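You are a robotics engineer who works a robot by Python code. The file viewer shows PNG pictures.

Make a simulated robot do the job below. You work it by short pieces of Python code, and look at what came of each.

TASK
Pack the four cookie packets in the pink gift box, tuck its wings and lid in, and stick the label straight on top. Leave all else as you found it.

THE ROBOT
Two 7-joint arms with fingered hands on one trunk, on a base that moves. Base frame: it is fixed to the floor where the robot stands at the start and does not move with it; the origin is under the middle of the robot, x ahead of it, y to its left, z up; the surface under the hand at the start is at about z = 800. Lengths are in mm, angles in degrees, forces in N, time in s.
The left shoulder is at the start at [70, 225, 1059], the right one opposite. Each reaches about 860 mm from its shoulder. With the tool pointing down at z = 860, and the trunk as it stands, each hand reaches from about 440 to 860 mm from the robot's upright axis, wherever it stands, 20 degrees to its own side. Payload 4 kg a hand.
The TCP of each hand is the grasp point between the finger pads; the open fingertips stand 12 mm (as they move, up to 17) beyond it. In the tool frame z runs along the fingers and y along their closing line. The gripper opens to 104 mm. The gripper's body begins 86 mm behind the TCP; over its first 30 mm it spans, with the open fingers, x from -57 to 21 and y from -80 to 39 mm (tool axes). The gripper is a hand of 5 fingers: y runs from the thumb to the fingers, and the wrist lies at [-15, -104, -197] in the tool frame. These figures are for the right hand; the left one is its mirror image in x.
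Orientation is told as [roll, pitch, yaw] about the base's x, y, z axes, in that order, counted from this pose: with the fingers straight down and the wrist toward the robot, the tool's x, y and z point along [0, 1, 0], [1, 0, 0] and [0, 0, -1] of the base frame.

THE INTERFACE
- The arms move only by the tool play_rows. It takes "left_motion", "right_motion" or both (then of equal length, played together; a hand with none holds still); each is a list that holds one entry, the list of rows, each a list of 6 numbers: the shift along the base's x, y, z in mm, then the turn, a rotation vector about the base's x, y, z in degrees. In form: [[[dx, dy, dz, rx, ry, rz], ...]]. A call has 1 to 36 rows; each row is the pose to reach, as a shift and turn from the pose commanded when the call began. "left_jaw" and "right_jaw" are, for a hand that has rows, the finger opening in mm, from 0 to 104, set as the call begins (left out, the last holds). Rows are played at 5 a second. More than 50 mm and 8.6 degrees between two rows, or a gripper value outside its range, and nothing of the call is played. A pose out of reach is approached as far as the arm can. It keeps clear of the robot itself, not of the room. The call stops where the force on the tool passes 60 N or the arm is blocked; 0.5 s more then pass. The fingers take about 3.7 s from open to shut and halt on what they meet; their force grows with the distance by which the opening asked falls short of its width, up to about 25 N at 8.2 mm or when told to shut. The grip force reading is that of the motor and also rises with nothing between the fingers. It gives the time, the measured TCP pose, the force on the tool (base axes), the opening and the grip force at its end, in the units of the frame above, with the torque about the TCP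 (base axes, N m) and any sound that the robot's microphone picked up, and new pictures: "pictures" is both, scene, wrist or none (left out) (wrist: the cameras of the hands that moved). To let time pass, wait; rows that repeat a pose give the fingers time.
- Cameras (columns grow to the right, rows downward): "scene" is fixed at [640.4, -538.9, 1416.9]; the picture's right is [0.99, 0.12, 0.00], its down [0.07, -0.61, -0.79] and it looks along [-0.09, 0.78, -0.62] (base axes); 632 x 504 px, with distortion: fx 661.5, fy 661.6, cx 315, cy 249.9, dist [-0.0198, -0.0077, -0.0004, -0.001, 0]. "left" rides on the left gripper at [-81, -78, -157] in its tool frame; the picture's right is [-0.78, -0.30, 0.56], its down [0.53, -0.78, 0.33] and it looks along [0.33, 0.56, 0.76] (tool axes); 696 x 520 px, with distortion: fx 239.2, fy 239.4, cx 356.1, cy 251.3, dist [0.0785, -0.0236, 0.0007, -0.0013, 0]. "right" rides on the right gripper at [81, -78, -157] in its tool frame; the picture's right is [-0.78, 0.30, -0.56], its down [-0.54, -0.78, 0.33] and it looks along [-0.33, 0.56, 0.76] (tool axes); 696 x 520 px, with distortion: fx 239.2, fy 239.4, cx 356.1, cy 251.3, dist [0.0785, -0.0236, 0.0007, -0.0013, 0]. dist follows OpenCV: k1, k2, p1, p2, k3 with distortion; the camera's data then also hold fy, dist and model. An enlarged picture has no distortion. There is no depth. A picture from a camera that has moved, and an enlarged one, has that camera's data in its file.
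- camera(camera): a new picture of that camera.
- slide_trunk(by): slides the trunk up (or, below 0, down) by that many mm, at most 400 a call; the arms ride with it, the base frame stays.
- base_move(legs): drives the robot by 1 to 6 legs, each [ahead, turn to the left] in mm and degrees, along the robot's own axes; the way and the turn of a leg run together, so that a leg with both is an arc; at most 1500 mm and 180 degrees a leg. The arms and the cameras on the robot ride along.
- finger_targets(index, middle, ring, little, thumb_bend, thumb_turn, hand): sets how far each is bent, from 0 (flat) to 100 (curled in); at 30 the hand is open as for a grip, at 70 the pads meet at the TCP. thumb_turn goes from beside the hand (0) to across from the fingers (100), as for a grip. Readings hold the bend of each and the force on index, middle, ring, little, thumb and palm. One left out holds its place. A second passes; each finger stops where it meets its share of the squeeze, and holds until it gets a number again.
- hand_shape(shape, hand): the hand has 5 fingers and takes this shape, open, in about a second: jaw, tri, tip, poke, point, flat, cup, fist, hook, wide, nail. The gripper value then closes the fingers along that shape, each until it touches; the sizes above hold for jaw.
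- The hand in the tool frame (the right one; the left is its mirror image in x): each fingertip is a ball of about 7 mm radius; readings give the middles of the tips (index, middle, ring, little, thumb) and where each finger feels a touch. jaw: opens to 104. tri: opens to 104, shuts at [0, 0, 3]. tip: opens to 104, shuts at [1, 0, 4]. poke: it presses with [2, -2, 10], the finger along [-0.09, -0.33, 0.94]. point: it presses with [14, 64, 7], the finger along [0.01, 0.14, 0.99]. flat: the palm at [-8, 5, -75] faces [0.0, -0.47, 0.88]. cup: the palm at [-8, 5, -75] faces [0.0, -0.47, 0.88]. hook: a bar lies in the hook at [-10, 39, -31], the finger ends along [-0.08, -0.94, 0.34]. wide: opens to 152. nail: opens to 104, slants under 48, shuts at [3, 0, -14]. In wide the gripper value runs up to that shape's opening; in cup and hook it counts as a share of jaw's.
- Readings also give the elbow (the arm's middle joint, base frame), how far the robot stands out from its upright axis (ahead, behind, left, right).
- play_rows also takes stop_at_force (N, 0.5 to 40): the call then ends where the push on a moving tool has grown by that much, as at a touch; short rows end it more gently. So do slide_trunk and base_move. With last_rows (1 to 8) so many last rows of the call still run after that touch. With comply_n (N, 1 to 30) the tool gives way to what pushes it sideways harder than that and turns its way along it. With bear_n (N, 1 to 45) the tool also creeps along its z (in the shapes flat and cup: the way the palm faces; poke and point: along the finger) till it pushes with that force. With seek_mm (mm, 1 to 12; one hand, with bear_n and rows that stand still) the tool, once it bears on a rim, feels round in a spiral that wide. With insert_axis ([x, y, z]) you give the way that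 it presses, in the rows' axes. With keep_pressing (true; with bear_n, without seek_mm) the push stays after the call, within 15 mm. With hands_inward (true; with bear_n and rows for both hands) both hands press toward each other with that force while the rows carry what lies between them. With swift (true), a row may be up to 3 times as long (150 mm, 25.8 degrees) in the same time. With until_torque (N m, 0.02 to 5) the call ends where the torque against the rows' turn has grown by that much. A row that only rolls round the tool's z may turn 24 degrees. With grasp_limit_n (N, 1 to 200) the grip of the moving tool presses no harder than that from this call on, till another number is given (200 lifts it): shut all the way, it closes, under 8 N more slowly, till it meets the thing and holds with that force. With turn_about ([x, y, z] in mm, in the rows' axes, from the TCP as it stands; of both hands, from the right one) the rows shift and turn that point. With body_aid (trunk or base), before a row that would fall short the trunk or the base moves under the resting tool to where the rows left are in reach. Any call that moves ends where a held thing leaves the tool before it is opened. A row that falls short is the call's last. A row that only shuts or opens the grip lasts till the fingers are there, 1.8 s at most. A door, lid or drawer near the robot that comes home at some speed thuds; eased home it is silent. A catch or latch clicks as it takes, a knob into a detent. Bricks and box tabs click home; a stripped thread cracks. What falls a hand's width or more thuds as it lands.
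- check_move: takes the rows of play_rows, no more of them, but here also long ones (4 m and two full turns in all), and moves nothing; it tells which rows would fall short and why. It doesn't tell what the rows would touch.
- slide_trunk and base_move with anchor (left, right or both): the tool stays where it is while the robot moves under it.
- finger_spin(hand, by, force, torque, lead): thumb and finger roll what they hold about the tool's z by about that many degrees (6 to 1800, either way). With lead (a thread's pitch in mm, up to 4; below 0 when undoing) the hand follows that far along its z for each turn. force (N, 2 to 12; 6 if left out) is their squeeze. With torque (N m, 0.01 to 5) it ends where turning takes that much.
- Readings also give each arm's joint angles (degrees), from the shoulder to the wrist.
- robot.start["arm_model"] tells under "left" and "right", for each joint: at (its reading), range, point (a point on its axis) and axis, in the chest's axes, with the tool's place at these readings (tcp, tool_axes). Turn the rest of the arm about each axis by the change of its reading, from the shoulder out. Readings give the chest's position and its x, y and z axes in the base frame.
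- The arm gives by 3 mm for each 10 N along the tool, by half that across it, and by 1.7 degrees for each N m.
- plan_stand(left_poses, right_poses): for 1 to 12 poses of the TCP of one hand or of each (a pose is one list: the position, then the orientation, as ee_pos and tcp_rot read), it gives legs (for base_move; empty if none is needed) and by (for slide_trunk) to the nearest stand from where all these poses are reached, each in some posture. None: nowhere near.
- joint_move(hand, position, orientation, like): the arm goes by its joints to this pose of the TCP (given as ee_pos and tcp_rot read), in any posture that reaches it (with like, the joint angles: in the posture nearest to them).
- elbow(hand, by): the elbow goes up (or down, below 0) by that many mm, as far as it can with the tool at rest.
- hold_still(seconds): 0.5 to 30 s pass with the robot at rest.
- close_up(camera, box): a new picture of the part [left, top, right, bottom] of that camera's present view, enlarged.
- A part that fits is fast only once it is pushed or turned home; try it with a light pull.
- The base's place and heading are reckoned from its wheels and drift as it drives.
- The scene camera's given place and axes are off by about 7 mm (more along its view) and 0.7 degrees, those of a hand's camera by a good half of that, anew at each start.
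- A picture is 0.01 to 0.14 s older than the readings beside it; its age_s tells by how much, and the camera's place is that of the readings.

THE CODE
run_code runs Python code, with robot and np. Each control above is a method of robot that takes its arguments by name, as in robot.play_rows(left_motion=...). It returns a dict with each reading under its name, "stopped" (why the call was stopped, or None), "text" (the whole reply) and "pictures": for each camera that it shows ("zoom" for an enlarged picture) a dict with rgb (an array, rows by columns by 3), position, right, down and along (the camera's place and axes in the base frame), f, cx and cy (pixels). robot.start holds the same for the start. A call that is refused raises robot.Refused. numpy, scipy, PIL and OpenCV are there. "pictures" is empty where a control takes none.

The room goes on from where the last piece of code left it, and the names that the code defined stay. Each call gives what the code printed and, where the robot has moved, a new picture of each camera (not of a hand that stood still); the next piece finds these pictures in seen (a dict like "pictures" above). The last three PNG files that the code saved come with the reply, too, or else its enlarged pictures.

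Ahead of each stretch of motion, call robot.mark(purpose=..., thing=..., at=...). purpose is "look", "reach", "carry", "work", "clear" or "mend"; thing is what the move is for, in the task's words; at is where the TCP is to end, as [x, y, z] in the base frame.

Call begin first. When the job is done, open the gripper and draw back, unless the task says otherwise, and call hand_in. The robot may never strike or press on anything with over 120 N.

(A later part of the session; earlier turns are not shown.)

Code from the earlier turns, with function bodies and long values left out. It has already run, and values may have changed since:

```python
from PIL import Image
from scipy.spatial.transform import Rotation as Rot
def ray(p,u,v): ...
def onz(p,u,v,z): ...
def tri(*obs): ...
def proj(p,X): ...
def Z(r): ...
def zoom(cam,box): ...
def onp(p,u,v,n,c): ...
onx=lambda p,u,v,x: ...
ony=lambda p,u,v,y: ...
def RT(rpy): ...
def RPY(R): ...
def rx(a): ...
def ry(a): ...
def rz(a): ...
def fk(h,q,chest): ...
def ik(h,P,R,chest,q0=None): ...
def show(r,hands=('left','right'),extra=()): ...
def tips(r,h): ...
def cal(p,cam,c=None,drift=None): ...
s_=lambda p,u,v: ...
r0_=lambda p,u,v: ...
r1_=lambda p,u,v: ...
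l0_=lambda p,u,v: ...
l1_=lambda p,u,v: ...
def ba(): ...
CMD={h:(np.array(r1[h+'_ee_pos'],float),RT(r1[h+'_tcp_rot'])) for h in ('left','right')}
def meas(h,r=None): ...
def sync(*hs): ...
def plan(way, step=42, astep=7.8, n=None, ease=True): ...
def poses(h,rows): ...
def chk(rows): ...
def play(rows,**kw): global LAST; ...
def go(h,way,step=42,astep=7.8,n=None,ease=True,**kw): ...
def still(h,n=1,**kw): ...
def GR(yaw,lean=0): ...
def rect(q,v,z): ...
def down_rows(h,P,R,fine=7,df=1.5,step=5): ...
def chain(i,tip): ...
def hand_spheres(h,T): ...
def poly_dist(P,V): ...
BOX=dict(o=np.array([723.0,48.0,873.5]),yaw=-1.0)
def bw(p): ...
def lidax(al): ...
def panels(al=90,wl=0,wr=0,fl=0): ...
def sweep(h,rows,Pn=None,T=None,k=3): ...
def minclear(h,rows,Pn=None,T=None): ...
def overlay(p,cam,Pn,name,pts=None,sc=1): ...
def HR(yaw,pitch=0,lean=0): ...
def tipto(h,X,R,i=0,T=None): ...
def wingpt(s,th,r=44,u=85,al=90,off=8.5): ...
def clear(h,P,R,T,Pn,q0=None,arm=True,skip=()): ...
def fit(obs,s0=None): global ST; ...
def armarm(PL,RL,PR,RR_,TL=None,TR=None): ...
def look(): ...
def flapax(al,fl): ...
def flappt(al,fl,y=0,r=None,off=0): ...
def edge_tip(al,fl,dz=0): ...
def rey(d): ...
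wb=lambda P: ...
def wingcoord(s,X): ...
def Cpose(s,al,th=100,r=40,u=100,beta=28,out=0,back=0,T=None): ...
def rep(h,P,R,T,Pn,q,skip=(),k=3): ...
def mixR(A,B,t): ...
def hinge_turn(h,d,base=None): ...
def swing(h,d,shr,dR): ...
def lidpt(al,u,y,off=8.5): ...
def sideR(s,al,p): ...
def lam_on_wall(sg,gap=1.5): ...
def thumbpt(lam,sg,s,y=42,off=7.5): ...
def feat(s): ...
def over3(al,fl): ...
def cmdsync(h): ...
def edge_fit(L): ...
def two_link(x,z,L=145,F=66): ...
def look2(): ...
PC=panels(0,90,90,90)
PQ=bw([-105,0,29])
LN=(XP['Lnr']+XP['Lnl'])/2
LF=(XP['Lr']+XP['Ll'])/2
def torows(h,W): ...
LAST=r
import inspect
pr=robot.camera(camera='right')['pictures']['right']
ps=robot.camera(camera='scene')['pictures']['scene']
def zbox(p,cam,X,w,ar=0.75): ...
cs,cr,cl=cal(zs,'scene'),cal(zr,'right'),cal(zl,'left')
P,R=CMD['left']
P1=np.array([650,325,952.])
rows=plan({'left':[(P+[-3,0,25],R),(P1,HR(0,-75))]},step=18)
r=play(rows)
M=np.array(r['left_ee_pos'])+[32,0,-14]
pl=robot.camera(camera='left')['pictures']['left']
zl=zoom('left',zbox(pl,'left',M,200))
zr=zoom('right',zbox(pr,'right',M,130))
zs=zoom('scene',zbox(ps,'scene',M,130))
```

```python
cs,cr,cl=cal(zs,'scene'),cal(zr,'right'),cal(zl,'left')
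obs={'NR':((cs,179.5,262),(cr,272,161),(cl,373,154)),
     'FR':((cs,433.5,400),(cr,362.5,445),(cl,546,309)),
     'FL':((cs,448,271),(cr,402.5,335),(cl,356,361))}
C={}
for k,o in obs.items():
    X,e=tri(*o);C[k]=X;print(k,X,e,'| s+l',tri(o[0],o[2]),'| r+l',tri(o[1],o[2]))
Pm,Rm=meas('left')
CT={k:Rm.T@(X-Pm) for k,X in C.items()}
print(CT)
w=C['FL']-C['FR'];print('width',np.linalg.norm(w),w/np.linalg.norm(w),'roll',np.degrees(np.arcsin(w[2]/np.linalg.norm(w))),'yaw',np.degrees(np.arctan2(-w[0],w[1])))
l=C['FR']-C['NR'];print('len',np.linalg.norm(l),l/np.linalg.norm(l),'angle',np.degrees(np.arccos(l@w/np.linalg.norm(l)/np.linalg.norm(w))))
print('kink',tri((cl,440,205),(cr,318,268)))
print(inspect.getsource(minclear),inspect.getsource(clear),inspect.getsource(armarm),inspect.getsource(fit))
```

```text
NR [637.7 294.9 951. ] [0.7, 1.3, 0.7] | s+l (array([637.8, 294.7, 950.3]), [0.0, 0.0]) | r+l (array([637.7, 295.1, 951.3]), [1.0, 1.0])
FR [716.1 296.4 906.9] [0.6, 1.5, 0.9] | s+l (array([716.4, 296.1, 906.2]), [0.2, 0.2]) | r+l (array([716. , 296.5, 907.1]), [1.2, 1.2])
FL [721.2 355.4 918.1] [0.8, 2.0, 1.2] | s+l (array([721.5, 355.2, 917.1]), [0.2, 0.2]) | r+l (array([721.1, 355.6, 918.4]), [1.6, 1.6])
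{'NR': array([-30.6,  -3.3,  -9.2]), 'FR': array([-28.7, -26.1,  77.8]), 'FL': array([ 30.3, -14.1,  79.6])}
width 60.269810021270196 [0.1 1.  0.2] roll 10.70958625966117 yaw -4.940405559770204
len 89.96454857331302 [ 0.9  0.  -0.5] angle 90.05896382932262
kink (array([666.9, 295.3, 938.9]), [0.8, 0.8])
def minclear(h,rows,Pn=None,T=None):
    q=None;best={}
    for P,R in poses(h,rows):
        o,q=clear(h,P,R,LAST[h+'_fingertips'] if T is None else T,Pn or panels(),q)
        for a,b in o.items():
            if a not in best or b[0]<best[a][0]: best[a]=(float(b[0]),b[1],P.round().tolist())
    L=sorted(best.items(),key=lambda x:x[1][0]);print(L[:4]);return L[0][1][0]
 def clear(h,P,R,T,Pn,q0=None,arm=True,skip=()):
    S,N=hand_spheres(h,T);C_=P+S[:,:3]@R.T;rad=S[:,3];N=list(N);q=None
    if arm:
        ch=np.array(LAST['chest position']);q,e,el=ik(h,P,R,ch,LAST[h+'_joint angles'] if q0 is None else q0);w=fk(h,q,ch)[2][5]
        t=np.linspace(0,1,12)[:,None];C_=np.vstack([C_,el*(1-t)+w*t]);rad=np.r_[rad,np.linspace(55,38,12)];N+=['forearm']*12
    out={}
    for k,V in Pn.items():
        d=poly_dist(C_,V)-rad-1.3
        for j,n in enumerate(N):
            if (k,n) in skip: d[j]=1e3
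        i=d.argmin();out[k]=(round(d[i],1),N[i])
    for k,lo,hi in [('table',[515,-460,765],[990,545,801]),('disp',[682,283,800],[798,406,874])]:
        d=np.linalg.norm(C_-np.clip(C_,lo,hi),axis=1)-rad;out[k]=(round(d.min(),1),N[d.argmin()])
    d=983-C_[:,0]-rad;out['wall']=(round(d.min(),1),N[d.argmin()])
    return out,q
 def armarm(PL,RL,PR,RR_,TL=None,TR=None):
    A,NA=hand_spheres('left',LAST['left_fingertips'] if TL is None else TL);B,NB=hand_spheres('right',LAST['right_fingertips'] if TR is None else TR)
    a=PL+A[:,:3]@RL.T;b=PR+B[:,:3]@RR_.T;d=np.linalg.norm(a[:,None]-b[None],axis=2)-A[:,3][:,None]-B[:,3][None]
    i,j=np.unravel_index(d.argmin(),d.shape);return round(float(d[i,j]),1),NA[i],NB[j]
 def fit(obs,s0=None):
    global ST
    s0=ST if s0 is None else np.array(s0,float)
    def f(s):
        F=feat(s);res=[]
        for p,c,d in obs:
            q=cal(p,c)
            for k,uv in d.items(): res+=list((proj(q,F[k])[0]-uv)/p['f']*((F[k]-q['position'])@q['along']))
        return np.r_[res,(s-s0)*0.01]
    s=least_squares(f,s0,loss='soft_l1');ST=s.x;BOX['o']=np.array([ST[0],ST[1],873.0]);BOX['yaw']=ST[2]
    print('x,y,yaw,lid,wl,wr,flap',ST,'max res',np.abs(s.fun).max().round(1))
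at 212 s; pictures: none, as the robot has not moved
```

```python
pr=robot.camera(camera='right')['pictures']['right'];ps=robot.camera(camera='scene')['pictures']['scene']
LT=np.array([bw([x,y,1+0.024*x]) for x,y in ((-118,-30),(-28,-30),(-28,30),(-118,30))])
Pn=dict(PC);Pn['label']=LT
overlay(pr,'right',Pn,'or.png',sc=2);overlay(ps,'scene',Pn,'os.png',sc=2)
wt=CT['FL']-CT['FR'];wt/=np.linalg.norm(wt)
def RLab(pitch):
    # hand orientation: label's width along box y, tool z (its part normal to the width) 'pitch' as before
    z=np.array([0,0,1.]);z=z-wt*(z@wt);z/=np.linalg.norm(z);A=np.c_[wt,np.cross(z,wt),z]
    return HR(BOX['yaw'],pitch)@A.T
FT=(CT['FL']+CT['FR'])/2
for pit in (-75,-70,-65,-60,-55):
    R=RLab(pit);print(pit,RPY(R),'far edge rel. TCP (box axes)',rz(-BOX['yaw'])@R@FT)
    for hgt in (30,25,20):
        P=bw([-105,0,hgt-1.5]);o,q=clear('left',P,R,LAST['left_fingertips'],PC)
        print('   ',hgt,sorted(o.items(),key=lambda x:x[1][0])[:2],np.round(q))
```

```text
-75 [-35.4 -71.5  45.4] far edge rel. TCP (box axes) [ 71.   -0.8 -39.6]
    30 [('front', (np.float64(6.2), 'thumbM')), ('lid', (np.float64(6.3), 'thumbM'))] [-24. -14. -32. 106.  37.  44. -58.]
    25 [('front', (np.float64(1.2), 'thumbM')), ('lid', (np.float64(1.4), 'thumbM'))] [-24. -14. -32. 105.  37.  45. -57.]
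    20 [('front', (np.float64(-3.8), 'thumbM')), ('lid', (np.float64(-3.5), 'thumbM'))] [-23. -13. -32. 104.  37.  46. -56.]
-70 [-27.3 -67.4  37.7] far edge rel. TCP (box axes) [ 67.2  -0.8 -45.6]
    30 [('lid', (np.float64(9.2), 'thumbM')), ('flap', (np.float64(9.9), 'thumbM'))] [-27. -17. -31. 110.  40.  38. -63.]
    25 [('lid', (np.float64(4.2), 'thumbM')), ('front', (np.float64(5.0), 'thumbM'))] [-26. -17. -31. 109.  39.  39. -62.]
    20 [('lid', (np.float64(-0.8), 'thumbM')), ('front', (np.float64(-0.0), 'thumbM'))] [-26. -17. -31. 108.  39.  40. -61.]
-65 [-21.6 -63.   32.6] far edge rel. TCP (box axes) [ 63.   -0.8 -51.3]
    30 [('lid', (np.float64(11.3), 'thumbM')), ('flap', (np.float64(13.1), 'thumbM'))] [-30. -22. -30. 113.  42.  32. -68.]
    25 [('lid', (np.float64(6.3), 'thumbM')), ('flap', (np.float64(8.1), 'thumbM'))] [-30. -21. -30. 112.  42.  33. -67.]
    20 [('lid', (np.float64(1.3), 'thumbM')), ('flap', (np.float64(3.2), 'thumbM'))] [-29. -21. -29. 111.  42.  34. -67.]
-60 [-17.4 -58.4  29. ] far edge rel. TCP (box axes) [ 58.3  -0.8 -56.6]
    30 [('lid', (np.float64(13.5), 'thumbM')), ('flap', (np.float64(16.3), 'thumbM'))] [-31. -23. -31. 116.  54.  30. -82.]
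    25 [('lid', (np.float64(8.5), 'thumbM')), ('flap', (np.float64(11.3), 'thumbM'))] [-31. -23. -30. 115.  53.  30. -80.]
    20 [('lid', (np.float64(3.5), 'thumbM')), ('flap', (np.float64(6.4), 'thumbM'))] [-31. -23. -30. 114.  51.  30. -78.]
-55 [-14.2 -53.7  26.3] far edge rel. TCP (box axes) [ 53.1  -0.8 -61.4]
    30 [('lid', (np.float64(14.6), 'thumbD')), ('flap', (np.float64(18.8), 'thumbM'))] [-30. -23. -33. 118.  70.  31. -99.]
    25 [('lid', (np.float64(9.6), 'thumbD')), ('flap', (np.float64(14.1), 'thumbM'))] [-30. -23. -32. 118.  68.  31. -97.]
    20 [('lid', (np.float64(4.6), 'thumbD')), ('flap', (np.float64(9.5), 'thumbM'))] [-30. -23. -32. 117.  67.  30. -95.]
at 212 s; pictures: or.png, os.png
```

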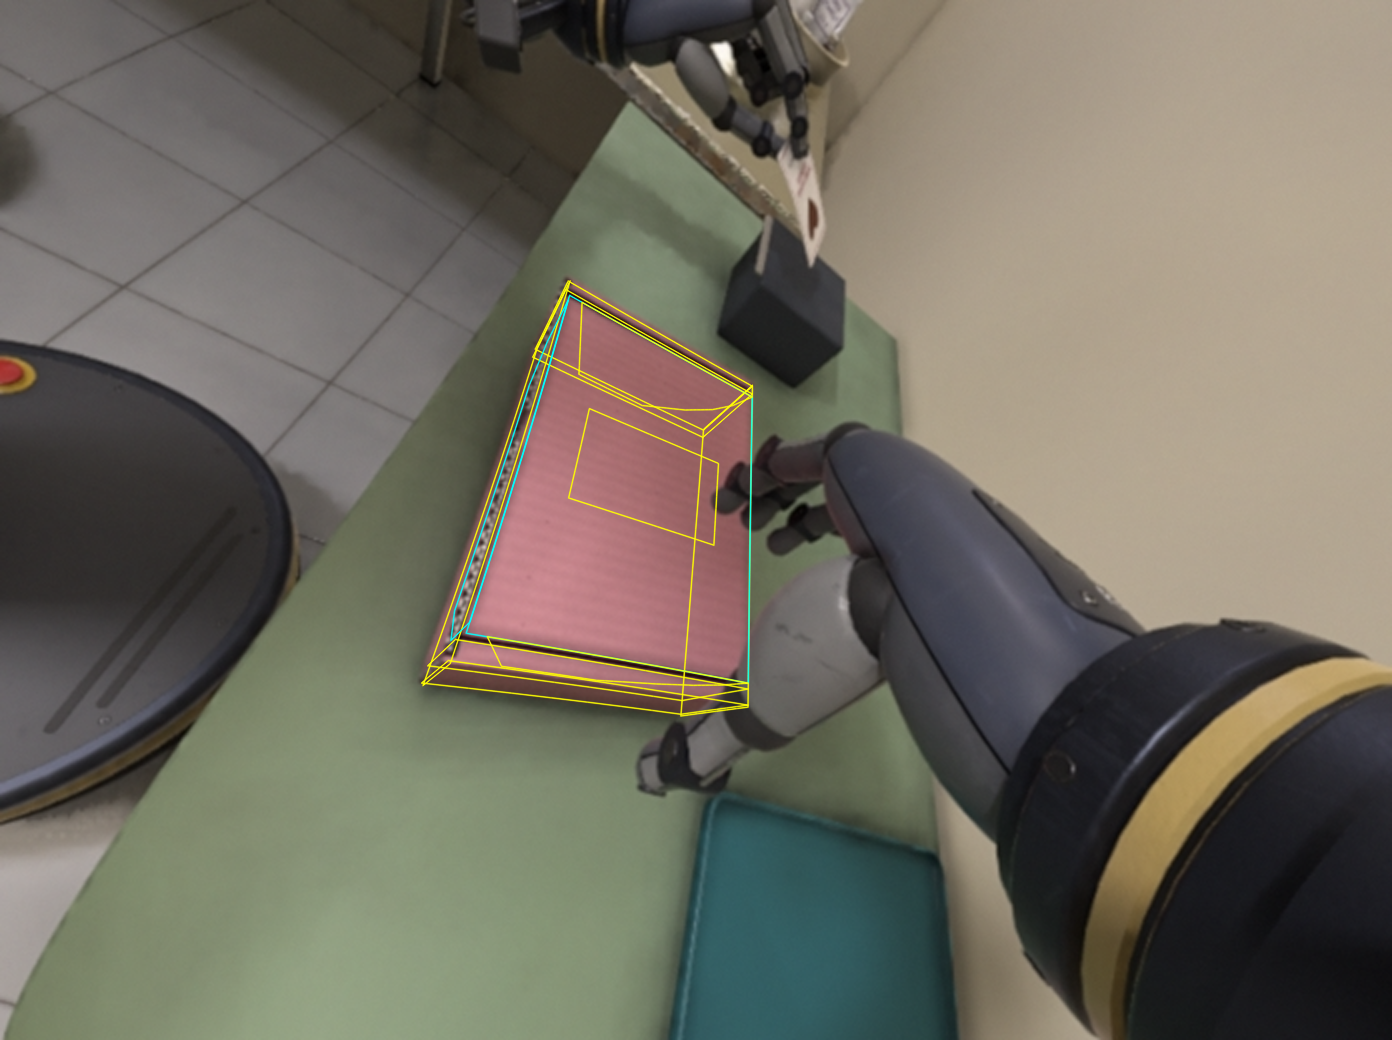

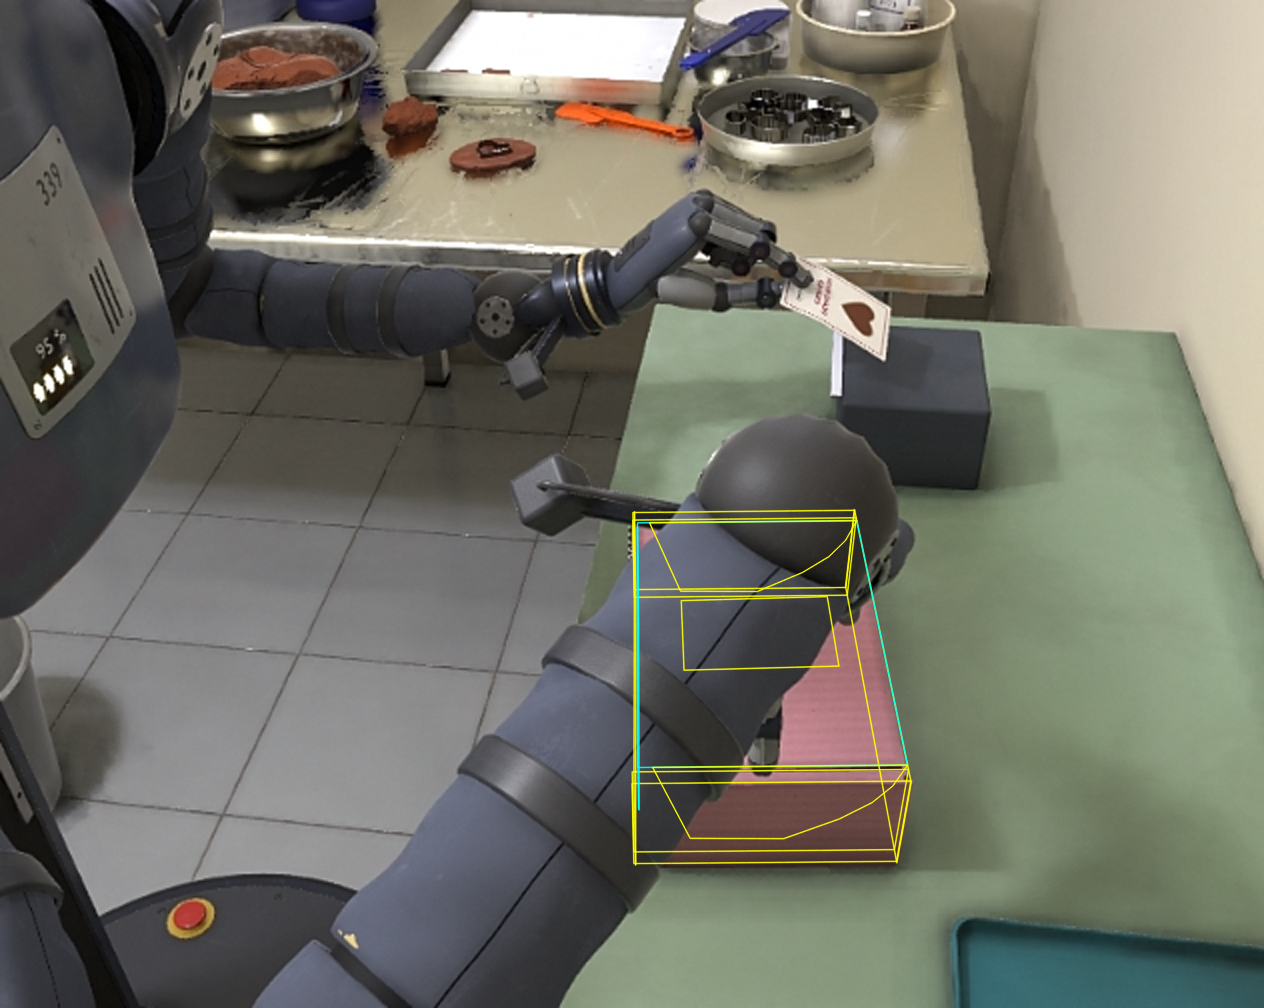

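```python
show(LAST,('right',))
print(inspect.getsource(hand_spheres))
RLq=RLab(-75)
PH=bw([-28-71+2,0.8,39.6+14])
rows=plan({'left':[([615,190,948],mixR(CMD['left'][1],RLq,.5)),(PH,RLq)]})
chk(rows);minclear('left',rows,PC)
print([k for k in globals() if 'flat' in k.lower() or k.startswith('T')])
```

```text
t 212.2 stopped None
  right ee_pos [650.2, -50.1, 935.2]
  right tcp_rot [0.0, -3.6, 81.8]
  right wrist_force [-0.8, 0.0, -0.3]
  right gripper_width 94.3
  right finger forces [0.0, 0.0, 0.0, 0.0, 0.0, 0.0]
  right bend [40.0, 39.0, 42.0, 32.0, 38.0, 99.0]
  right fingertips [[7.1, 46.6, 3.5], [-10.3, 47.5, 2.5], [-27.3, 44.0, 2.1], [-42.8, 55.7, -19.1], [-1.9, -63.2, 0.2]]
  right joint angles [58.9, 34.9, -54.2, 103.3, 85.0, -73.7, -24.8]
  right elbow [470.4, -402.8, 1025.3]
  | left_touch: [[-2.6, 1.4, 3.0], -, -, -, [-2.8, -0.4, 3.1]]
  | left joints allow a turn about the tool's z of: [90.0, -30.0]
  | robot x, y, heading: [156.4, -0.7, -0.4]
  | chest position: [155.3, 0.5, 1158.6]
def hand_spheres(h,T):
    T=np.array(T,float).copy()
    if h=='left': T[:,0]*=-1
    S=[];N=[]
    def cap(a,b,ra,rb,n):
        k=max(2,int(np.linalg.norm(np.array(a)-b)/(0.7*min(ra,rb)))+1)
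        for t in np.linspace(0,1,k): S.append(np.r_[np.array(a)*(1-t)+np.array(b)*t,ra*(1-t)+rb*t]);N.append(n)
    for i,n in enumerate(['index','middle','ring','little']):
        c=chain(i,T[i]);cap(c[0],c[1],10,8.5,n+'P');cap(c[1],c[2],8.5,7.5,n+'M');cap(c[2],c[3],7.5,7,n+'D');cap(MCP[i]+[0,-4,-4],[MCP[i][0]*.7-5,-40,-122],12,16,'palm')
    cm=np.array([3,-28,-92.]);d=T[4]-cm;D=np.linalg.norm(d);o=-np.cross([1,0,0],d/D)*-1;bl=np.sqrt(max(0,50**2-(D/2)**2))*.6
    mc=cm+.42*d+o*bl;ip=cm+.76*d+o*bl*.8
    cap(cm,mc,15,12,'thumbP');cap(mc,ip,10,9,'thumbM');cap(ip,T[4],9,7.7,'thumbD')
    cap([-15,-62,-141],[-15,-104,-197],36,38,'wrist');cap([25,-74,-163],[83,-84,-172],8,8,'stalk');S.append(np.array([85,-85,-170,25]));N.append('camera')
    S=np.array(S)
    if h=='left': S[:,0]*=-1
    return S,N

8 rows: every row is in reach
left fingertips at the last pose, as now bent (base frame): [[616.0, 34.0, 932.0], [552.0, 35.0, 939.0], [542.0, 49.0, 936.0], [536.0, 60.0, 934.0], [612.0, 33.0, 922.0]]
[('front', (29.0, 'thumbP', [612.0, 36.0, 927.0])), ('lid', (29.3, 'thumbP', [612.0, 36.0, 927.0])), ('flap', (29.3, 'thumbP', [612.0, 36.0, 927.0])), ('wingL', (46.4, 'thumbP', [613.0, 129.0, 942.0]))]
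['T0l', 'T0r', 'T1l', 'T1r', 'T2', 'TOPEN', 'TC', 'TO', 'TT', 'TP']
at 212 s; pictures: scene
```

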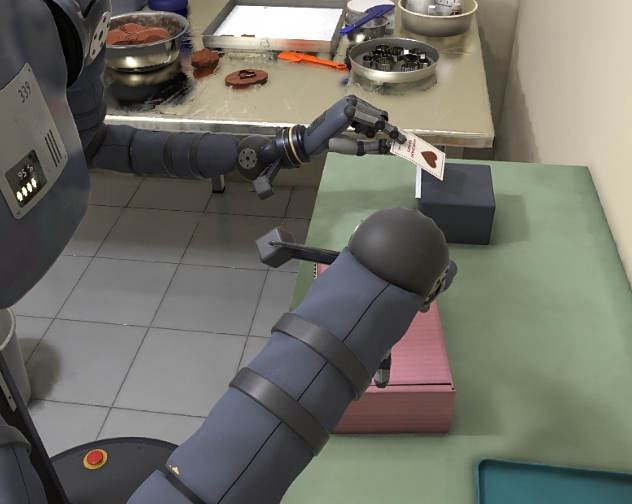

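```python
robot.mark(purpose='reach',thing='label (to press it onto the lid)',at=bw([-30,-100,20]).round(1).tolist())
r=robot.hand_shape(shape='flat',hand='right');LAST=r
show(r,('right',));print(np.array([wb(x) for x in tips(r,'right')]))
```

```text
t 213.1 stopped None
  right ee_pos [650.2, -50.1, 935.2]
  right tcp_rot [0.0, -3.5, 81.7]
  right wrist_force [0.1, -0.6, 0.2]
  right gripper_width 96.0
  right finger forces [0.1, 0.0, 0.0, 0.0, 0.0, 0.0]
  right bend [2.0, 4.0, 1.0, 7.0, 32.0, 9.0]
  right fingertips [[11.2, 95.2, -22.4], [-11.7, 99.4, -13.7], [-32.4, 96.3, -22.2], [-52.4, 71.3, -30.9], [49.5, 51.9, -45.1]]
  right joint angles [58.9, 34.9, -54.2, 103.3, 85.0, -73.7, -24.8]
  right elbow [470.4, -402.8, 1025.3]
  | left_touch: [[-1.9, 1.5, 2.9], -, -, -, [-2.7, 0.0, 3.1]]
  | robot x, y, heading: [156.4, -0.7, -0.4]
  | chest position: [155.3, 0.5, 1158.6]
[[ -55.9    4.3   90.4]
 [ -32.6    3.    81.9]
 [ -13.5   -5.9   90.2]
 [  -0.8  -35.7   97.4]
 [-104.5  -28.8  110.4]]
at 213 s; pictures: scene
```

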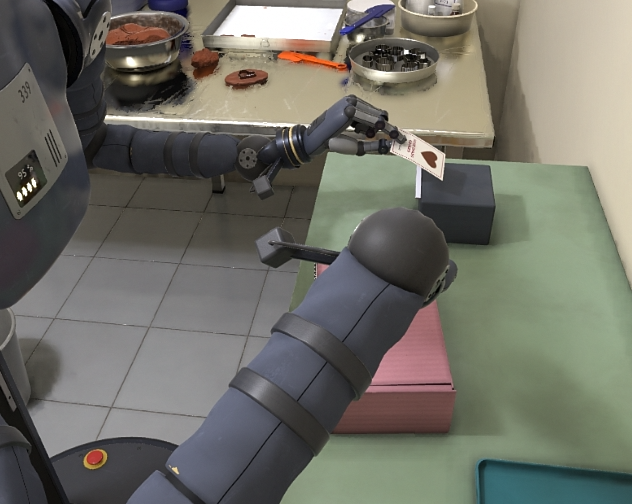

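```python
t=robot.check_move(right_motion=[[[0,0,0,0,0,0]]])['text'];print(t);print(tips(LAST,'right'))
TF=np.array(LAST['right_fingertips'])
PLd=bw([-101,0.8,28])
for yaw,pit,lean in ((96.7,0,0),(96.7,0,-10),(96.7,-8,-10),(96.7,8,-10),(90,0,-10),(90,0,0)):
    R=HR(yaw,pit,lean);P,_=tipto('right',bw([-42,-3,6]),R,1,TF)
    o,q=clear('right',P,R,TF,PC)
    print((yaw,pit,lean),P,'tips',np.array([wb(P+R@x) for x in TF]).round().tolist(),armarm(PLd,RLq,P,R),np.round(q))
Image.fromarray(robot.camera(camera='right')['pictures']['right']['rgb']).save('r.png')
```

```text
every row is in reach
right fingertips at the last pose, as now bent (base frame): [[652.0, 44.0, 963.0], [675.0, 48.0, 956.0], [696.0, 39.0, 963.0], [712.0, 11.0, 971.0], [610.0, 6.0, 984.0]]
[[652.6  44.2 963.4]
 [676.   45.6 954.9]
 [695.9  39.  963.2]
 [712.1  10.9 970.4]
 [608.3   5.6 983.4]]
(96.7, 0, 0) [667.3 -61.6 865.3] tips [[-65.0, -7.0, 15.0], [-42.0, -3.0, 6.0], [-21.0, -6.0, 14.0], [-1.0, -31.0, 23.0], [-103.0, -50.0, 37.0]] (20.4, 'indexD', 'indexD') [ 57.  30. -58.  90.  89. -77. -49.]
(96.7, 0, -10) [665.1 -61.8 867.5] tips [[-63.0, -7.0, 19.0], [-42.0, -3.0, 6.0], [-20.0, -6.0, 11.0], [1.0, -31.0, 16.0], [-97.0, -50.0, 48.0]] (22.7, 'indexD', 'indexD') [ 59.  26. -57.  80.  94. -85. -49.]
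(96.7, -8, -10) [664.8 -59.3 853.8] tips [[-63.0, -9.0, 18.0], [-42.0, -3.0, 6.0], [-20.0, -7.0, 10.0], [1.0, -32.0, 12.0], [-97.0, -56.0, 41.0]] (23.6, 'indexD', 'indexD') [ 54.  27. -53.  78.  98. -82. -55.]
(96.7, 8, -10) [665.2 -62.4 881.5] tips [[-63.0, -5.0, 19.0], [-42.0, -3.0, 6.0], [-20.0, -5.0, 11.0], [1.0, -29.0, 20.0], [-97.0, -44.0, 54.0]] (21.9, 'indexD', 'indexD') [ 63.  25. -61.  81.  90. -88. -43.]
(90, 0, -10) [653.4 -60.9 867.5] tips [[-63.0, -5.0, 19.0], [-42.0, -3.0, 6.0], [-21.0, -9.0, 11.0], [-3.0, -36.0, 16.0], [-102.0, -44.0, 48.0]] (21.5, 'indexD', 'indexD') [ 57.  30. -57.  87.  92. -80. -40.]
(90, 0, 0) [655.6 -60.9 865.3] tips [[-65.0, -4.0, 15.0], [-42.0, -3.0, 6.0], [-22.0, -9.0, 14.0], [-5.0, -36.0, 23.0], [-108.0, -43.0, 37.0]] (18.1, 'indexD', 'indexM') [ 55.  33. -58.  96.  85. -74. -40.]
at 213 s; pictures: scene, r.png
```

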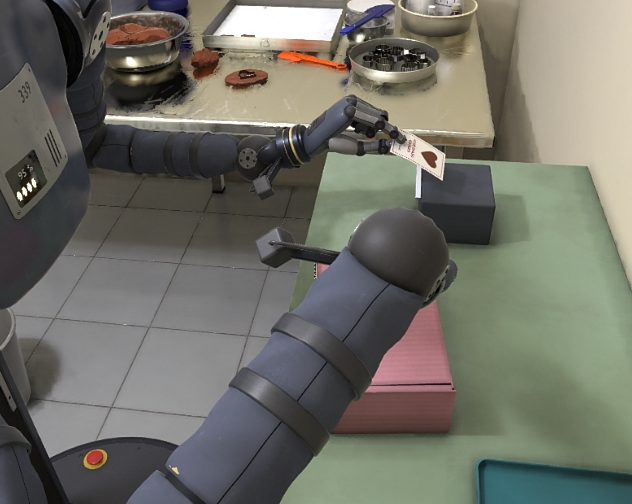

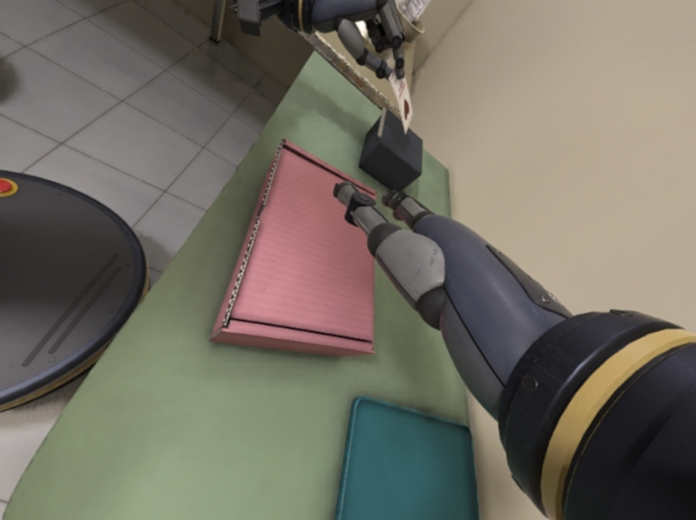

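```python
robot.mark(purpose='carry',thing='label',at=PLd.round(1).tolist())
rows=plan({'left':[([618,190,948],mixR(CMD['left'][1],RLq,.5)),(PH,RLq)]},step=34)
r=play(rows);show(r,('left',))
M=bw([-70,0,25])
pl=robot.camera(camera='left')['pictures']['left'];pr=robot.camera(camera='right')['pictures']['right']
zl=zoom('left',zbox(pl,'left',M,300));zr=zoom('right',zbox(pr,'right',M,300))
for n,z in (('zl',zl),('zr',zr)): Image.fromarray(z['rgb']).save(n+'.png')
Pm,Rm=meas('left');print({k:wb(Pm+Rm@x) for k,x in CT.items()})
```

```text
t 215.4 stopped None
  left ee_pos [611.1, 35.4, 925.8]
  left tcp_rot [-35.7, -72.0, 45.6]
  left wrist_force [0.0, 0.7, 0.0]
  left gripper_width 0.0
  left finger forces [8.0, 0.1, 0.1, 0.1, 8.2, 0.0]
  left bend [70.0, 100.0, 100.0, 100.0, 71.0, 100.0]
  left fingertips [[-1.8, 5.6, 4.5], [9.3, -1.8, -59.1], [24.6, -3.9, -65.6], [36.2, -5.3, -70.8], [-1.6, -5.4, 1.3]]
  left joint angles [-13.3, -2.0, -43.3, 109.5, 60.1, 54.4, -76.7]
  left elbow [163.5, 200.8, 836.7]
  | left_touch: [[-1.3, 1.4, 3.2], -, -, -, [-1.7, 0.1, 3.2]]
  | left joints allow a turn about the tool's z of: [50.0, -10.0]
  | robot x, y, heading: [156.3, -0.7, -0.4]
  | chest position: [155.3, 0.3, 1158.8]
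{'NR': array([-105.5,  -30.4,   57.5]), 'FR': array([-26.9, -30.3,  13.7]), 'FL': array([-26.9,  29.9,  13.9])}
at 215 s; pictures: scene, right, left, zl.png, zr.png
```

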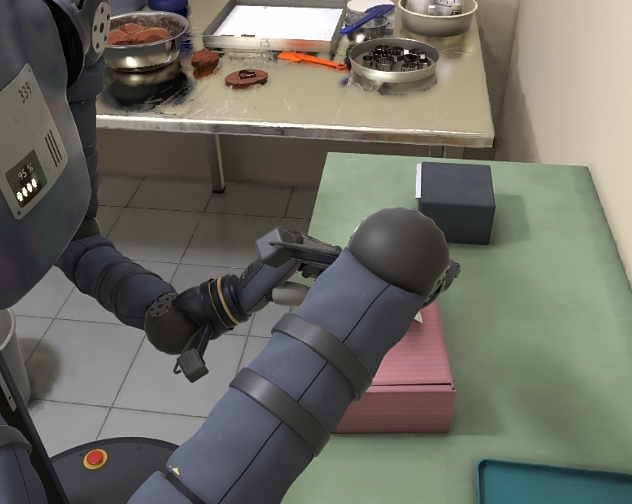

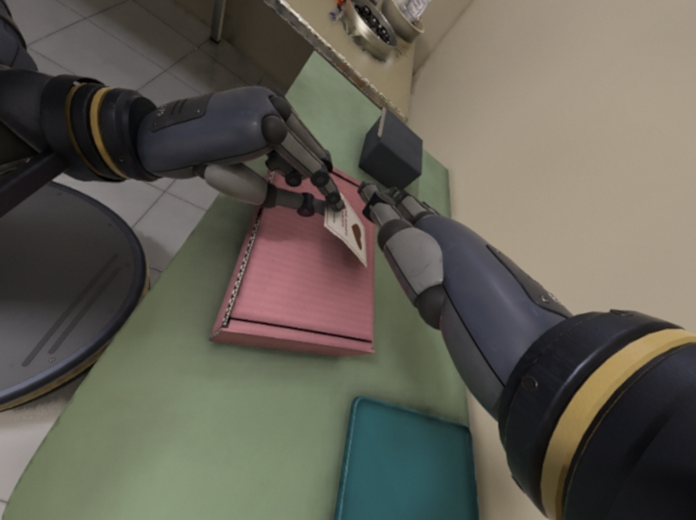

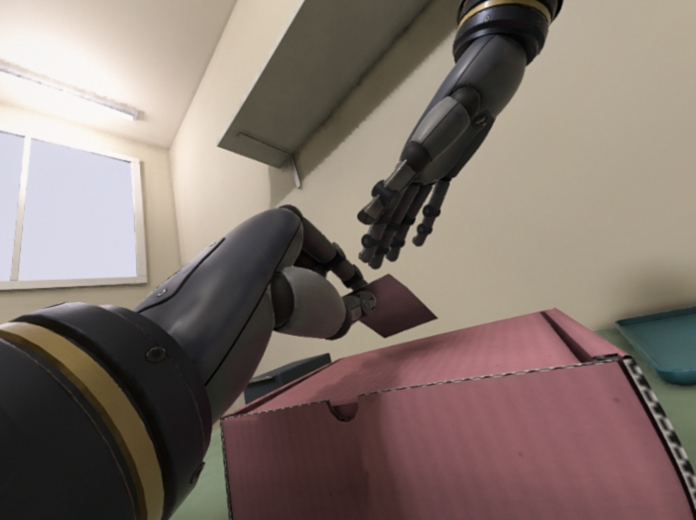

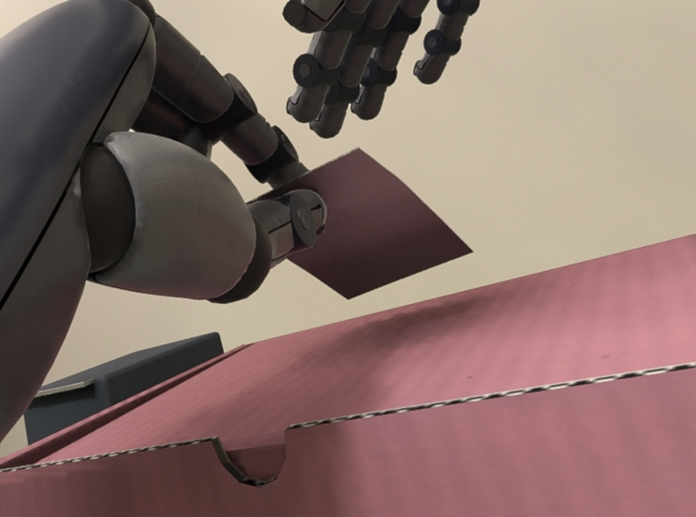

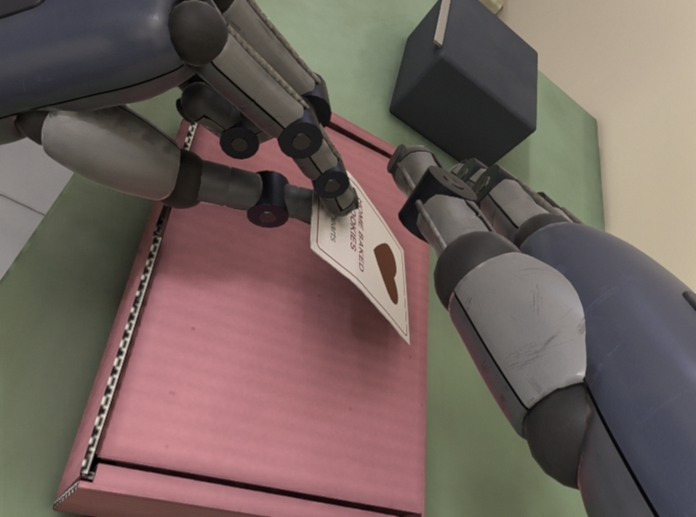

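```python
cr,cl=cal(zr,'right'),cal(zl,'left')
obs={'NR':((cr,310,248),(cl,358.5,147)),'FR':((cr,410,345),(cl,473,251.5)),'FL':((cr,404.5,252),(cl,348.5,299))}
C={}
for k,o in obs.items():
    X,e=tri(*o);C[k]=X;print(k,wb(X),e)
w=wb(C['FL'])-wb(C['FR']);print('width',np.linalg.norm(w),'roll',np.degrees(np.arcsin(w[2]/np.linalg.norm(w))),'yaw',np.degrees(np.arctan2(-w[0],w[1])))
l=wb(C['FR'])-wb(C['NR']);print('len',np.linalg.norm(l),'yaw',np.degrees(np.arctan2(l[1],l[0])),'angle',np.degrees(np.arccos(l@w/np.linalg.norm(l)/np.linalg.norm(w))))
# box edges seen by the same camera
for a,b in (((96,459),(400,511)),((428,250),(424.5,500))):
    A,B=wb(onz(cr,*a,873)),wb(onz(cr,*b,873));print(A,B,np.degrees(np.arctan2(*(B-A)[1::-1])))
show(LAST,('right',))
zl2=zoom('left',zbox(pl,'left',bw([-66,0,35]),130));zr2=zoom('right',zbox(pr,'right',bw([-66,0,35]),130))
for n,z in (('zl',zl2),('zr',zr2)): Image.fromarray(z['rgb']).save(n+'.png')
overlay(pl,'left',PC,'ol.png',sc=2)
```

```text
NR [-103.8  -30.6   59.8] [0.9, 0.9]
FR [-23.9 -29.6  16.3] [1.2, 1.2]
FL [-25.8  30.1  11.1] [0.7, 0.7]
width 59.992166155257294 roll -4.972522435588744 yaw 1.8414938544112904
len 90.94492839075738 yaw 0.687304024523695 angle 88.63415601655714
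[-146.6 -106.2    0. ] [ -14.5 -104.8    0. ] 0.6106261228325205
[-0.5 50.1  0. ] [ -0.2 -97.7   0. ] -89.88585200387091
t 215.4 stopped None
  right ee_pos [650.3, -50.3, 935.4]
  right tcp_rot [0.1, -3.6, 81.7]
  right wrist_force [-0.3, -0.1, 0.2]
  right gripper_width 0.0
  right finger forces [0.0, 0.0, 0.0, 0.0, 0.0, 0.0]
  right bend [0.0, 0.0, 0.0, 3.0, 70.0, 0.0]
  right fingertips [[12.4, 95.8, -24.1], [-10.4, 106.0, -18.6], [-33.2, 97.1, -24.0], [-54.2, 72.8, -31.8], [40.9, 55.2, -47.4]]
  right joint angles [58.9, 34.9, -54.2, 103.3, 85.0, -73.7, -24.8]
  right elbow [470.4, -402.8, 1025.3]
  | left_touch: [[-1.3, 1.4, 3.2], -, -, -, [-1.7, 0.1, 3.2]]
  | left joints allow a turn about the tool's z of: [50.0, -10.0]
  | robot x, y, heading: [156.3, -0.7, -0.4]
  | chest position: [155.3, 0.3, 1158.8]
at 215 s; pictures: zl.png, zr.png, ol.png
```

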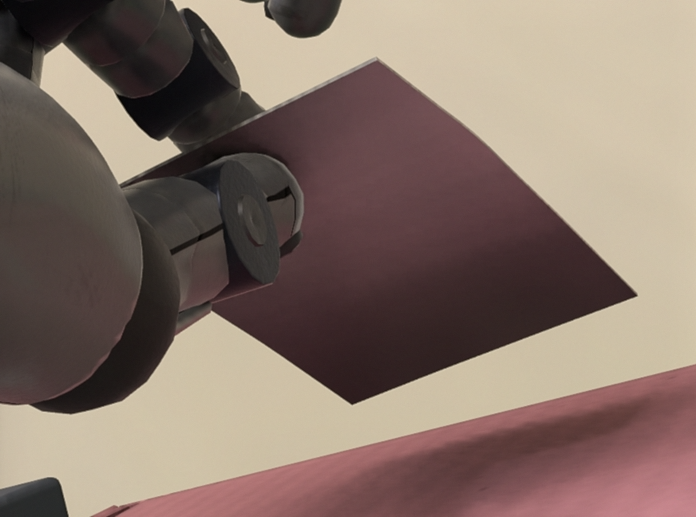

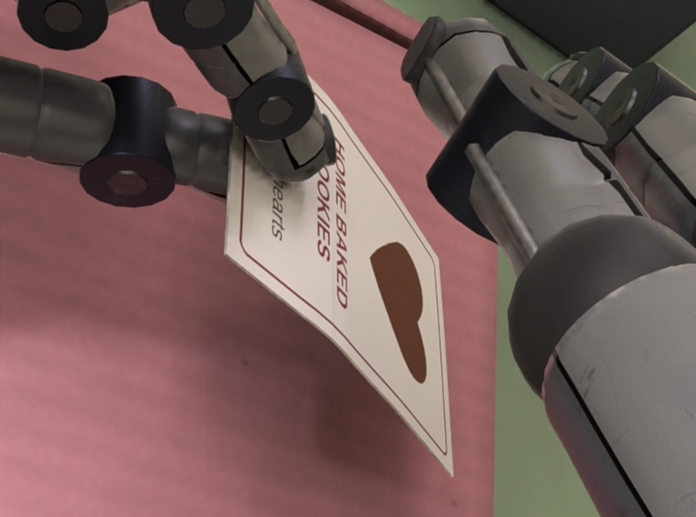

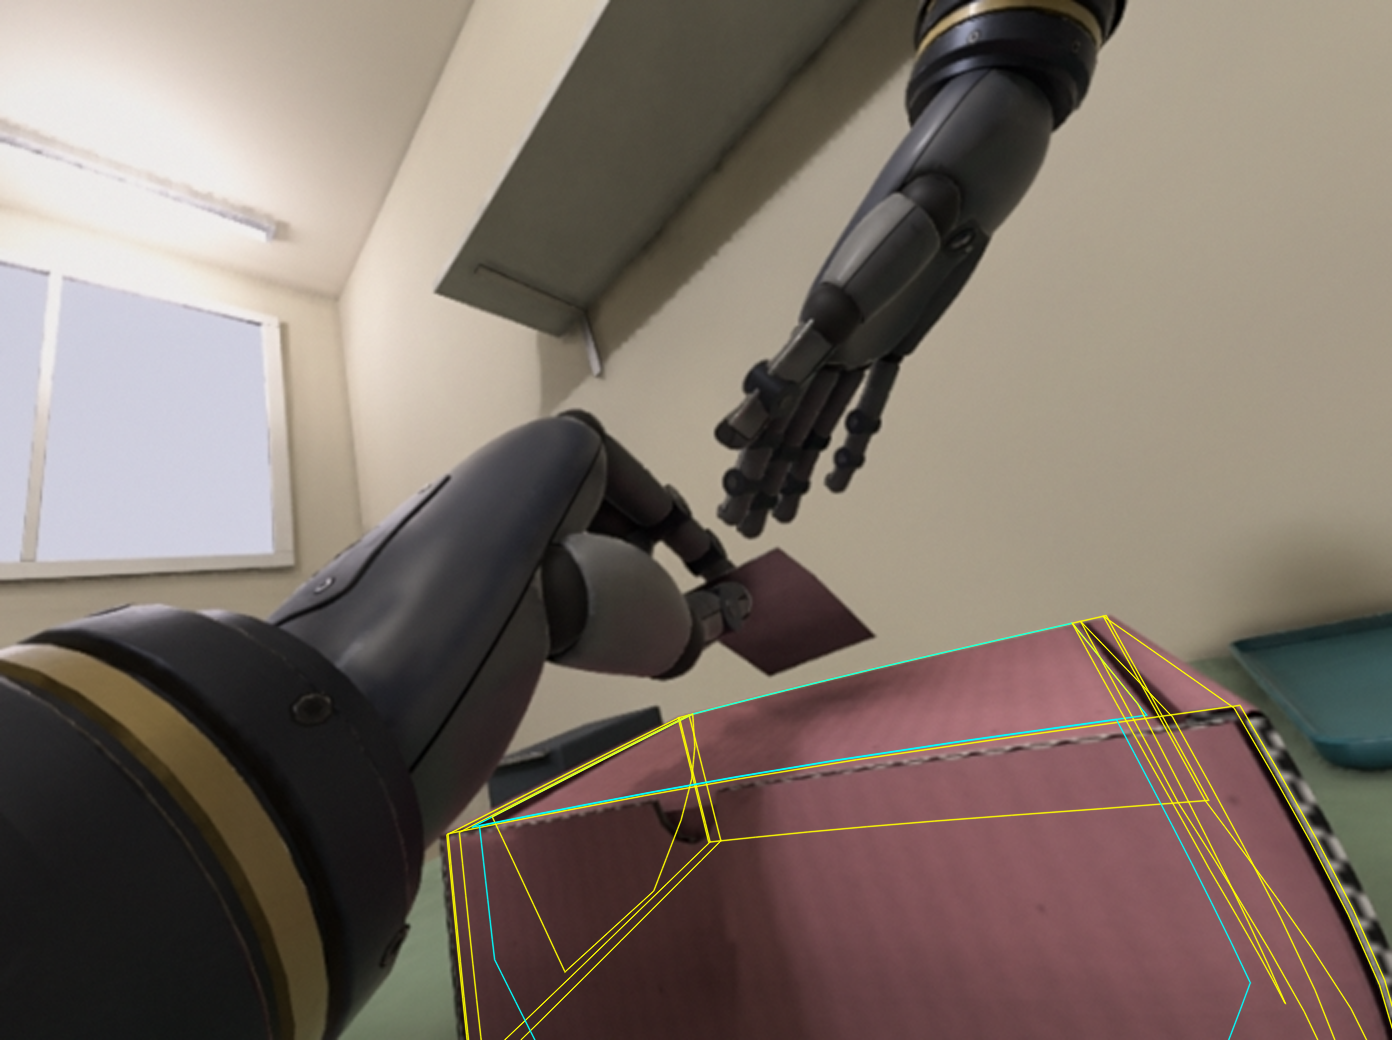

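```python
cr,cl=cal(zr2,'right'),cal(zl2,'left')
obs={'NR':((cr,224,255),(cl,378,59)),'FR':((cr,453,476),(cl,637,295)),'FL':((cr,438.5,259),(cl,352.5,404))}
C={}
for k,o in obs.items():
    X,e=tri(*o);C[k]=X;print(k,wb(X),e)
w=wb(C['FL'])-wb(C['FR']);print('width',np.linalg.norm(w),'roll',np.degrees(np.arcsin(w[2]/np.linalg.norm(w))),'yaw',np.degrees(np.arctan2(-w[0],w[1])))
l=wb(C['FR'])-wb(C['NR']);print('len',np.linalg.norm(l),'yaw',np.degrees(np.arctan2(l[1],l[0])),'angle',np.degrees(np.arccos(l@w/np.linalg.norm(l)/np.linalg.norm(w))))
Pm,Rm=meas('left');CT={k:Rm.T@(X-Pm) for k,X in C.items()}
wt=CT['FL']-CT['FR'];wt/=np.linalg.norm(wt);lt=CT['FR']-CT['NR'];lt/=np.linalg.norm(lt)
wt=wt-0.7*lt*(lt@wt);wt/=np.linalg.norm(wt);print(wt*100)
FT=(CT['FL']+CT['FR'])/2
RLq=RLab(-75);d=rz(-BOX['yaw'])@RLq@FT;print('far edge rel TCP',d,'turn',np.degrees(Rot.from_matrix(RLq@Rm.T).as_rotvec()),'cmd-meas',np.degrees(Rot.from_matrix(CMD['left'][1]@Rm.T).as_rotvec()),CMD['left'][0]-Pm)
print('NR rel TCP',rz(-BOX['yaw'])@RLq@CT['NR'])
# thumb's lowest parts
cr0,cl0=cal(zr,'right'),cal(zl,'left')
print('thumb joint axis end',wb(tri((cr,126,183),(cl,253,220))[0]))
for hgt in (30,28,26):
    o,q=clear('left',bw([-101,0,hgt]),RLq,LAST['left_fingertips'],PC);print(hgt,sorted(o.items(),key=lambda x:x[1][0])[:3])
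```

```text
NR [-103.7  -30.8   59.5] [0.9, 0.9]
FR [-24.1 -29.7  16.2] [1.2, 1.2]
FL [-26.7  30.3  11.1] [1.1, 1.1]
width 60.2881414541865 roll -4.852664352661697 yaw 2.473305481361391
len 90.59944812193952 yaw 0.7865529077032396 angle 89.1596359072673
[99.4 10.5  0. ]
far edge rel TCP [ 72.4  -0.8 -39.9] turn [ 4.5  1.1 -3. ] cmd-meas [-0.3  0.4  0. ] [1.2 0.5 0.8]
NR rel TCP [ -7.1 -31.4   4.3]
thumb joint axis end [-117.1  -12.5   43.9]
30 [('front', (np.float64(7.1), 'thumbP')), ('lid', (np.float64(7.2), 'thumbM')), ('flap', (np.float64(7.2), 'thumbM'))]
28 [('front', (np.float64(5.2), 'thumbM')), ('lid', (np.float64(5.2), 'thumbM')), ('flap', (np.float64(5.2), 'thumbM'))]
26 [('lid', (np.float64(3.2), 'thumbM')), ('front', (np.float64(3.3), 'thumbM')), ('flap', (np.float64(3.3), 'thumbM'))]
at 215 s; pictures: none, as the robot has not moved
```

```python
TF=np.array(LAST['right_fingertips'])
RR=HR(93,0,-8)
PRh,_=tipto('right',bw([-40,-2,26]),RR,1,TF)
PLt=bw([-100.4,0.8,42]);PLd=bw([-103.5,0.8,28.5])
P0r,R0r=CMD['right']
rows=plan({'left':[(PLt,RLq),(PLd,RLq)],'right':[(P0r*.5+PRh*.5+[3,0,0],mixR(R0r,RR,.65)),(PRh,RR)]},step=12,astep=3)
chk(rows)
for (a,A),(b,B) in zip(poses('left',rows),poses('right',rows)):
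    print(wb(a),wb(a+A@CT['FL']),wb(a+A@CT['FR']),[wb(b+B@TF[i]).round().tolist() for i in (0,1,4)],armarm(a,A,b,B))
```

```text
7 rows: every row is in reach
left fingertips at the last pose, as now bent (base frame): [[610.0, 34.0, 906.0], [546.0, 37.0, 914.0], [537.0, 51.0, 913.0], [531.0, 63.0, 912.0], [605.0, 33.0, 897.0]]
right fingertips at the last pose, as now bent (base frame): [[648.0, 29.0, 907.0], [670.0, 40.0, 899.0], [693.0, 33.0, 901.0], [716.0, 10.0, 906.0], [625.0, -12.0, 934.0]]
[-97.5   0.8  52.1] [-26.   30.4  10.3] [-24.2 -29.7  14.4] [[-57.0, 4.0, 88.0], [-33.0, 9.0, 83.0], [-94.0, -30.0, 110.0]] (32.7, 'indexD', 'indexD')
[-98.5   0.8  48.8] [-26.4  30.3   8. ] [-25.9 -30.   10. ] [[-58.0, 2.0, 79.0], [-34.0, 8.0, 73.0], [-93.0, -34.0, 102.0]] (29.6, 'indexD', 'indexD')
[-99.6   0.8  44.9] [-27.1  30.1   4.7] [-27.4 -30.1   5.3] [[-58.0, -1.0, 69.0], [-35.0, 6.0, 63.0], [-91.0, -37.0, 94.0]] (26.8, 'indexD', 'indexD')
[-100.8    0.8   40.5] [-28.1  30.1   0.5] [-28.7 -30.2   0.8] [[-59.0, -4.0, 59.0], [-36.0, 4.0, 52.0], [-90.0, -41.0, 85.0]] (24.4, 'indexD', 'indexD')
[-102.     0.8   35.2] [-29.4  30.1  -4.8] [-29.9 -30.2  -4.5] [[-61.0, -7.0, 48.0], [-38.0, 1.0, 40.0], [-90.0, -45.0, 74.0]] (23.0, 'indexD', 'indexD')
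[-103.     0.8   30.7] [-30.4  30.1  -9.3] [-30.9 -30.2  -9. ] [[-62.0, -9.0, 39.0], [-39.0, -1.0, 31.0], [-90.0, -48.0, 66.0]] (22.7, 'indexD', 'indexD')
[-103.5    0.8   28.5] [-30.8  30.1 -11.5] [-31.4 -30.2 -11.2] [[-62.0, -11.0, 35.0], [-40.0, -2.0, 26.0], [-90.0, -50.0, 62.0]] (22.8, 'indexD', 'indexD')
at 215 s; pictures: scene
```

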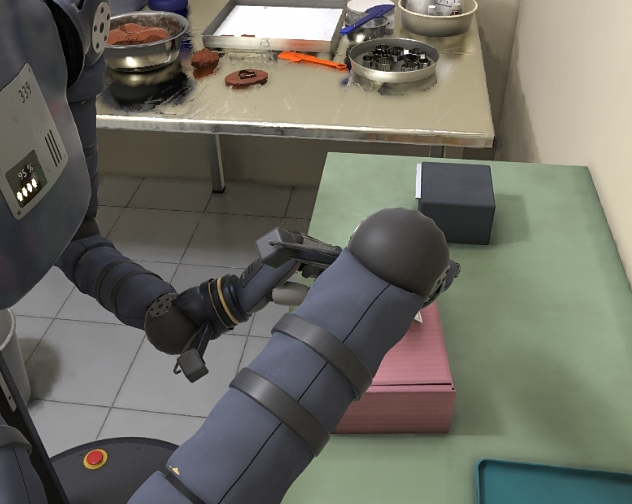

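```python
robot.mark(purpose='carry',thing='label',at=PLd.round(1).tolist())
r=play(rows);show(r)
def look(M,wl=220,wr=220):
    global pl,pr,zl,zr,cl,cr
    pl=robot.camera(camera='left')['pictures']['left'];pr=robot.camera(camera='right')['pictures']['right']
    zl=zoom('left',zbox(pl,'left',M,wl));zr=zoom('right',zbox(pr,'right',M,wr));cl,cr=cal(zl,'left'),cal(zr,'right')
    for n,z in (('zl',zl),('zr',zr)): Image.fromarray(z['rgb']).save(n+'.png')
look(bw([-75,0,12]))
```

```text
t 217.3 stopped None
  left ee_pos [604.1, 34.8, 901.9]
  left tcp_rot [-21.8, -73.9, 29.5]
  left wrist_force [-0.3, -0.2, -0.6]
  left gripper_width 0.0
  left finger forces [8.2, 0.0, 0.1, 0.1, 8.3, 0.0]
  left bend [70.0, 100.0, 100.0, 100.0, 71.0, 100.0]
  left fingertips [[-1.8, 5.6, 4.5], [9.3, -1.8, -59.1], [24.6, -3.9, -65.6], [36.2, -5.3, -70.8], [-1.6, -5.4, 1.3]]
  left joint angles [-14.1, 1.9, -43.4, 108.4, 59.2, 52.9, -75.2]
  left elbow [160.3, 222.5, 834.2]
  right ee_pos [662.9, -64.6, 881.9]
  right tcp_rot [8.1, 0.1, 93.0]
  right wrist_force [0.6, 0.9, 0.8]
  right gripper_width 0.0
  right finger forces [0.1, 0.0, 0.0, 0.0, 0.1, 0.0]
  right bend [0.0, 0.0, 0.0, 3.0, 70.0, 0.0]
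  right fingertips [[12.4, 95.8, -24.1], [-10.4, 106.0, -18.6], [-33.2, 97.1, -24.0], [-54.2, 72.8, -31.8], [40.9, 55.2, -47.4]]
  right joint angles [58.9, 29.4, -56.9, 86.2, 93.1, -82.1, -43.3]
  right elbow [486.0, -369.3, 1013.6]
  | left_touch: [[-1.7, 0.8, 2.8], -, -, -, [-0.9, 0.5, 3.7]]
  | left joints allow a turn about the tool's z of: [50.0, -30.0]
  | right joints allow a turn about the tool's z of: [220.0, -130.0]
  | robot x, y, heading: [156.4, -0.7, -0.4]
  | chest position: [155.2, 0.4, 1158.8]
at 217 s; pictures: scene, right, left, zl.png, zr.png
```

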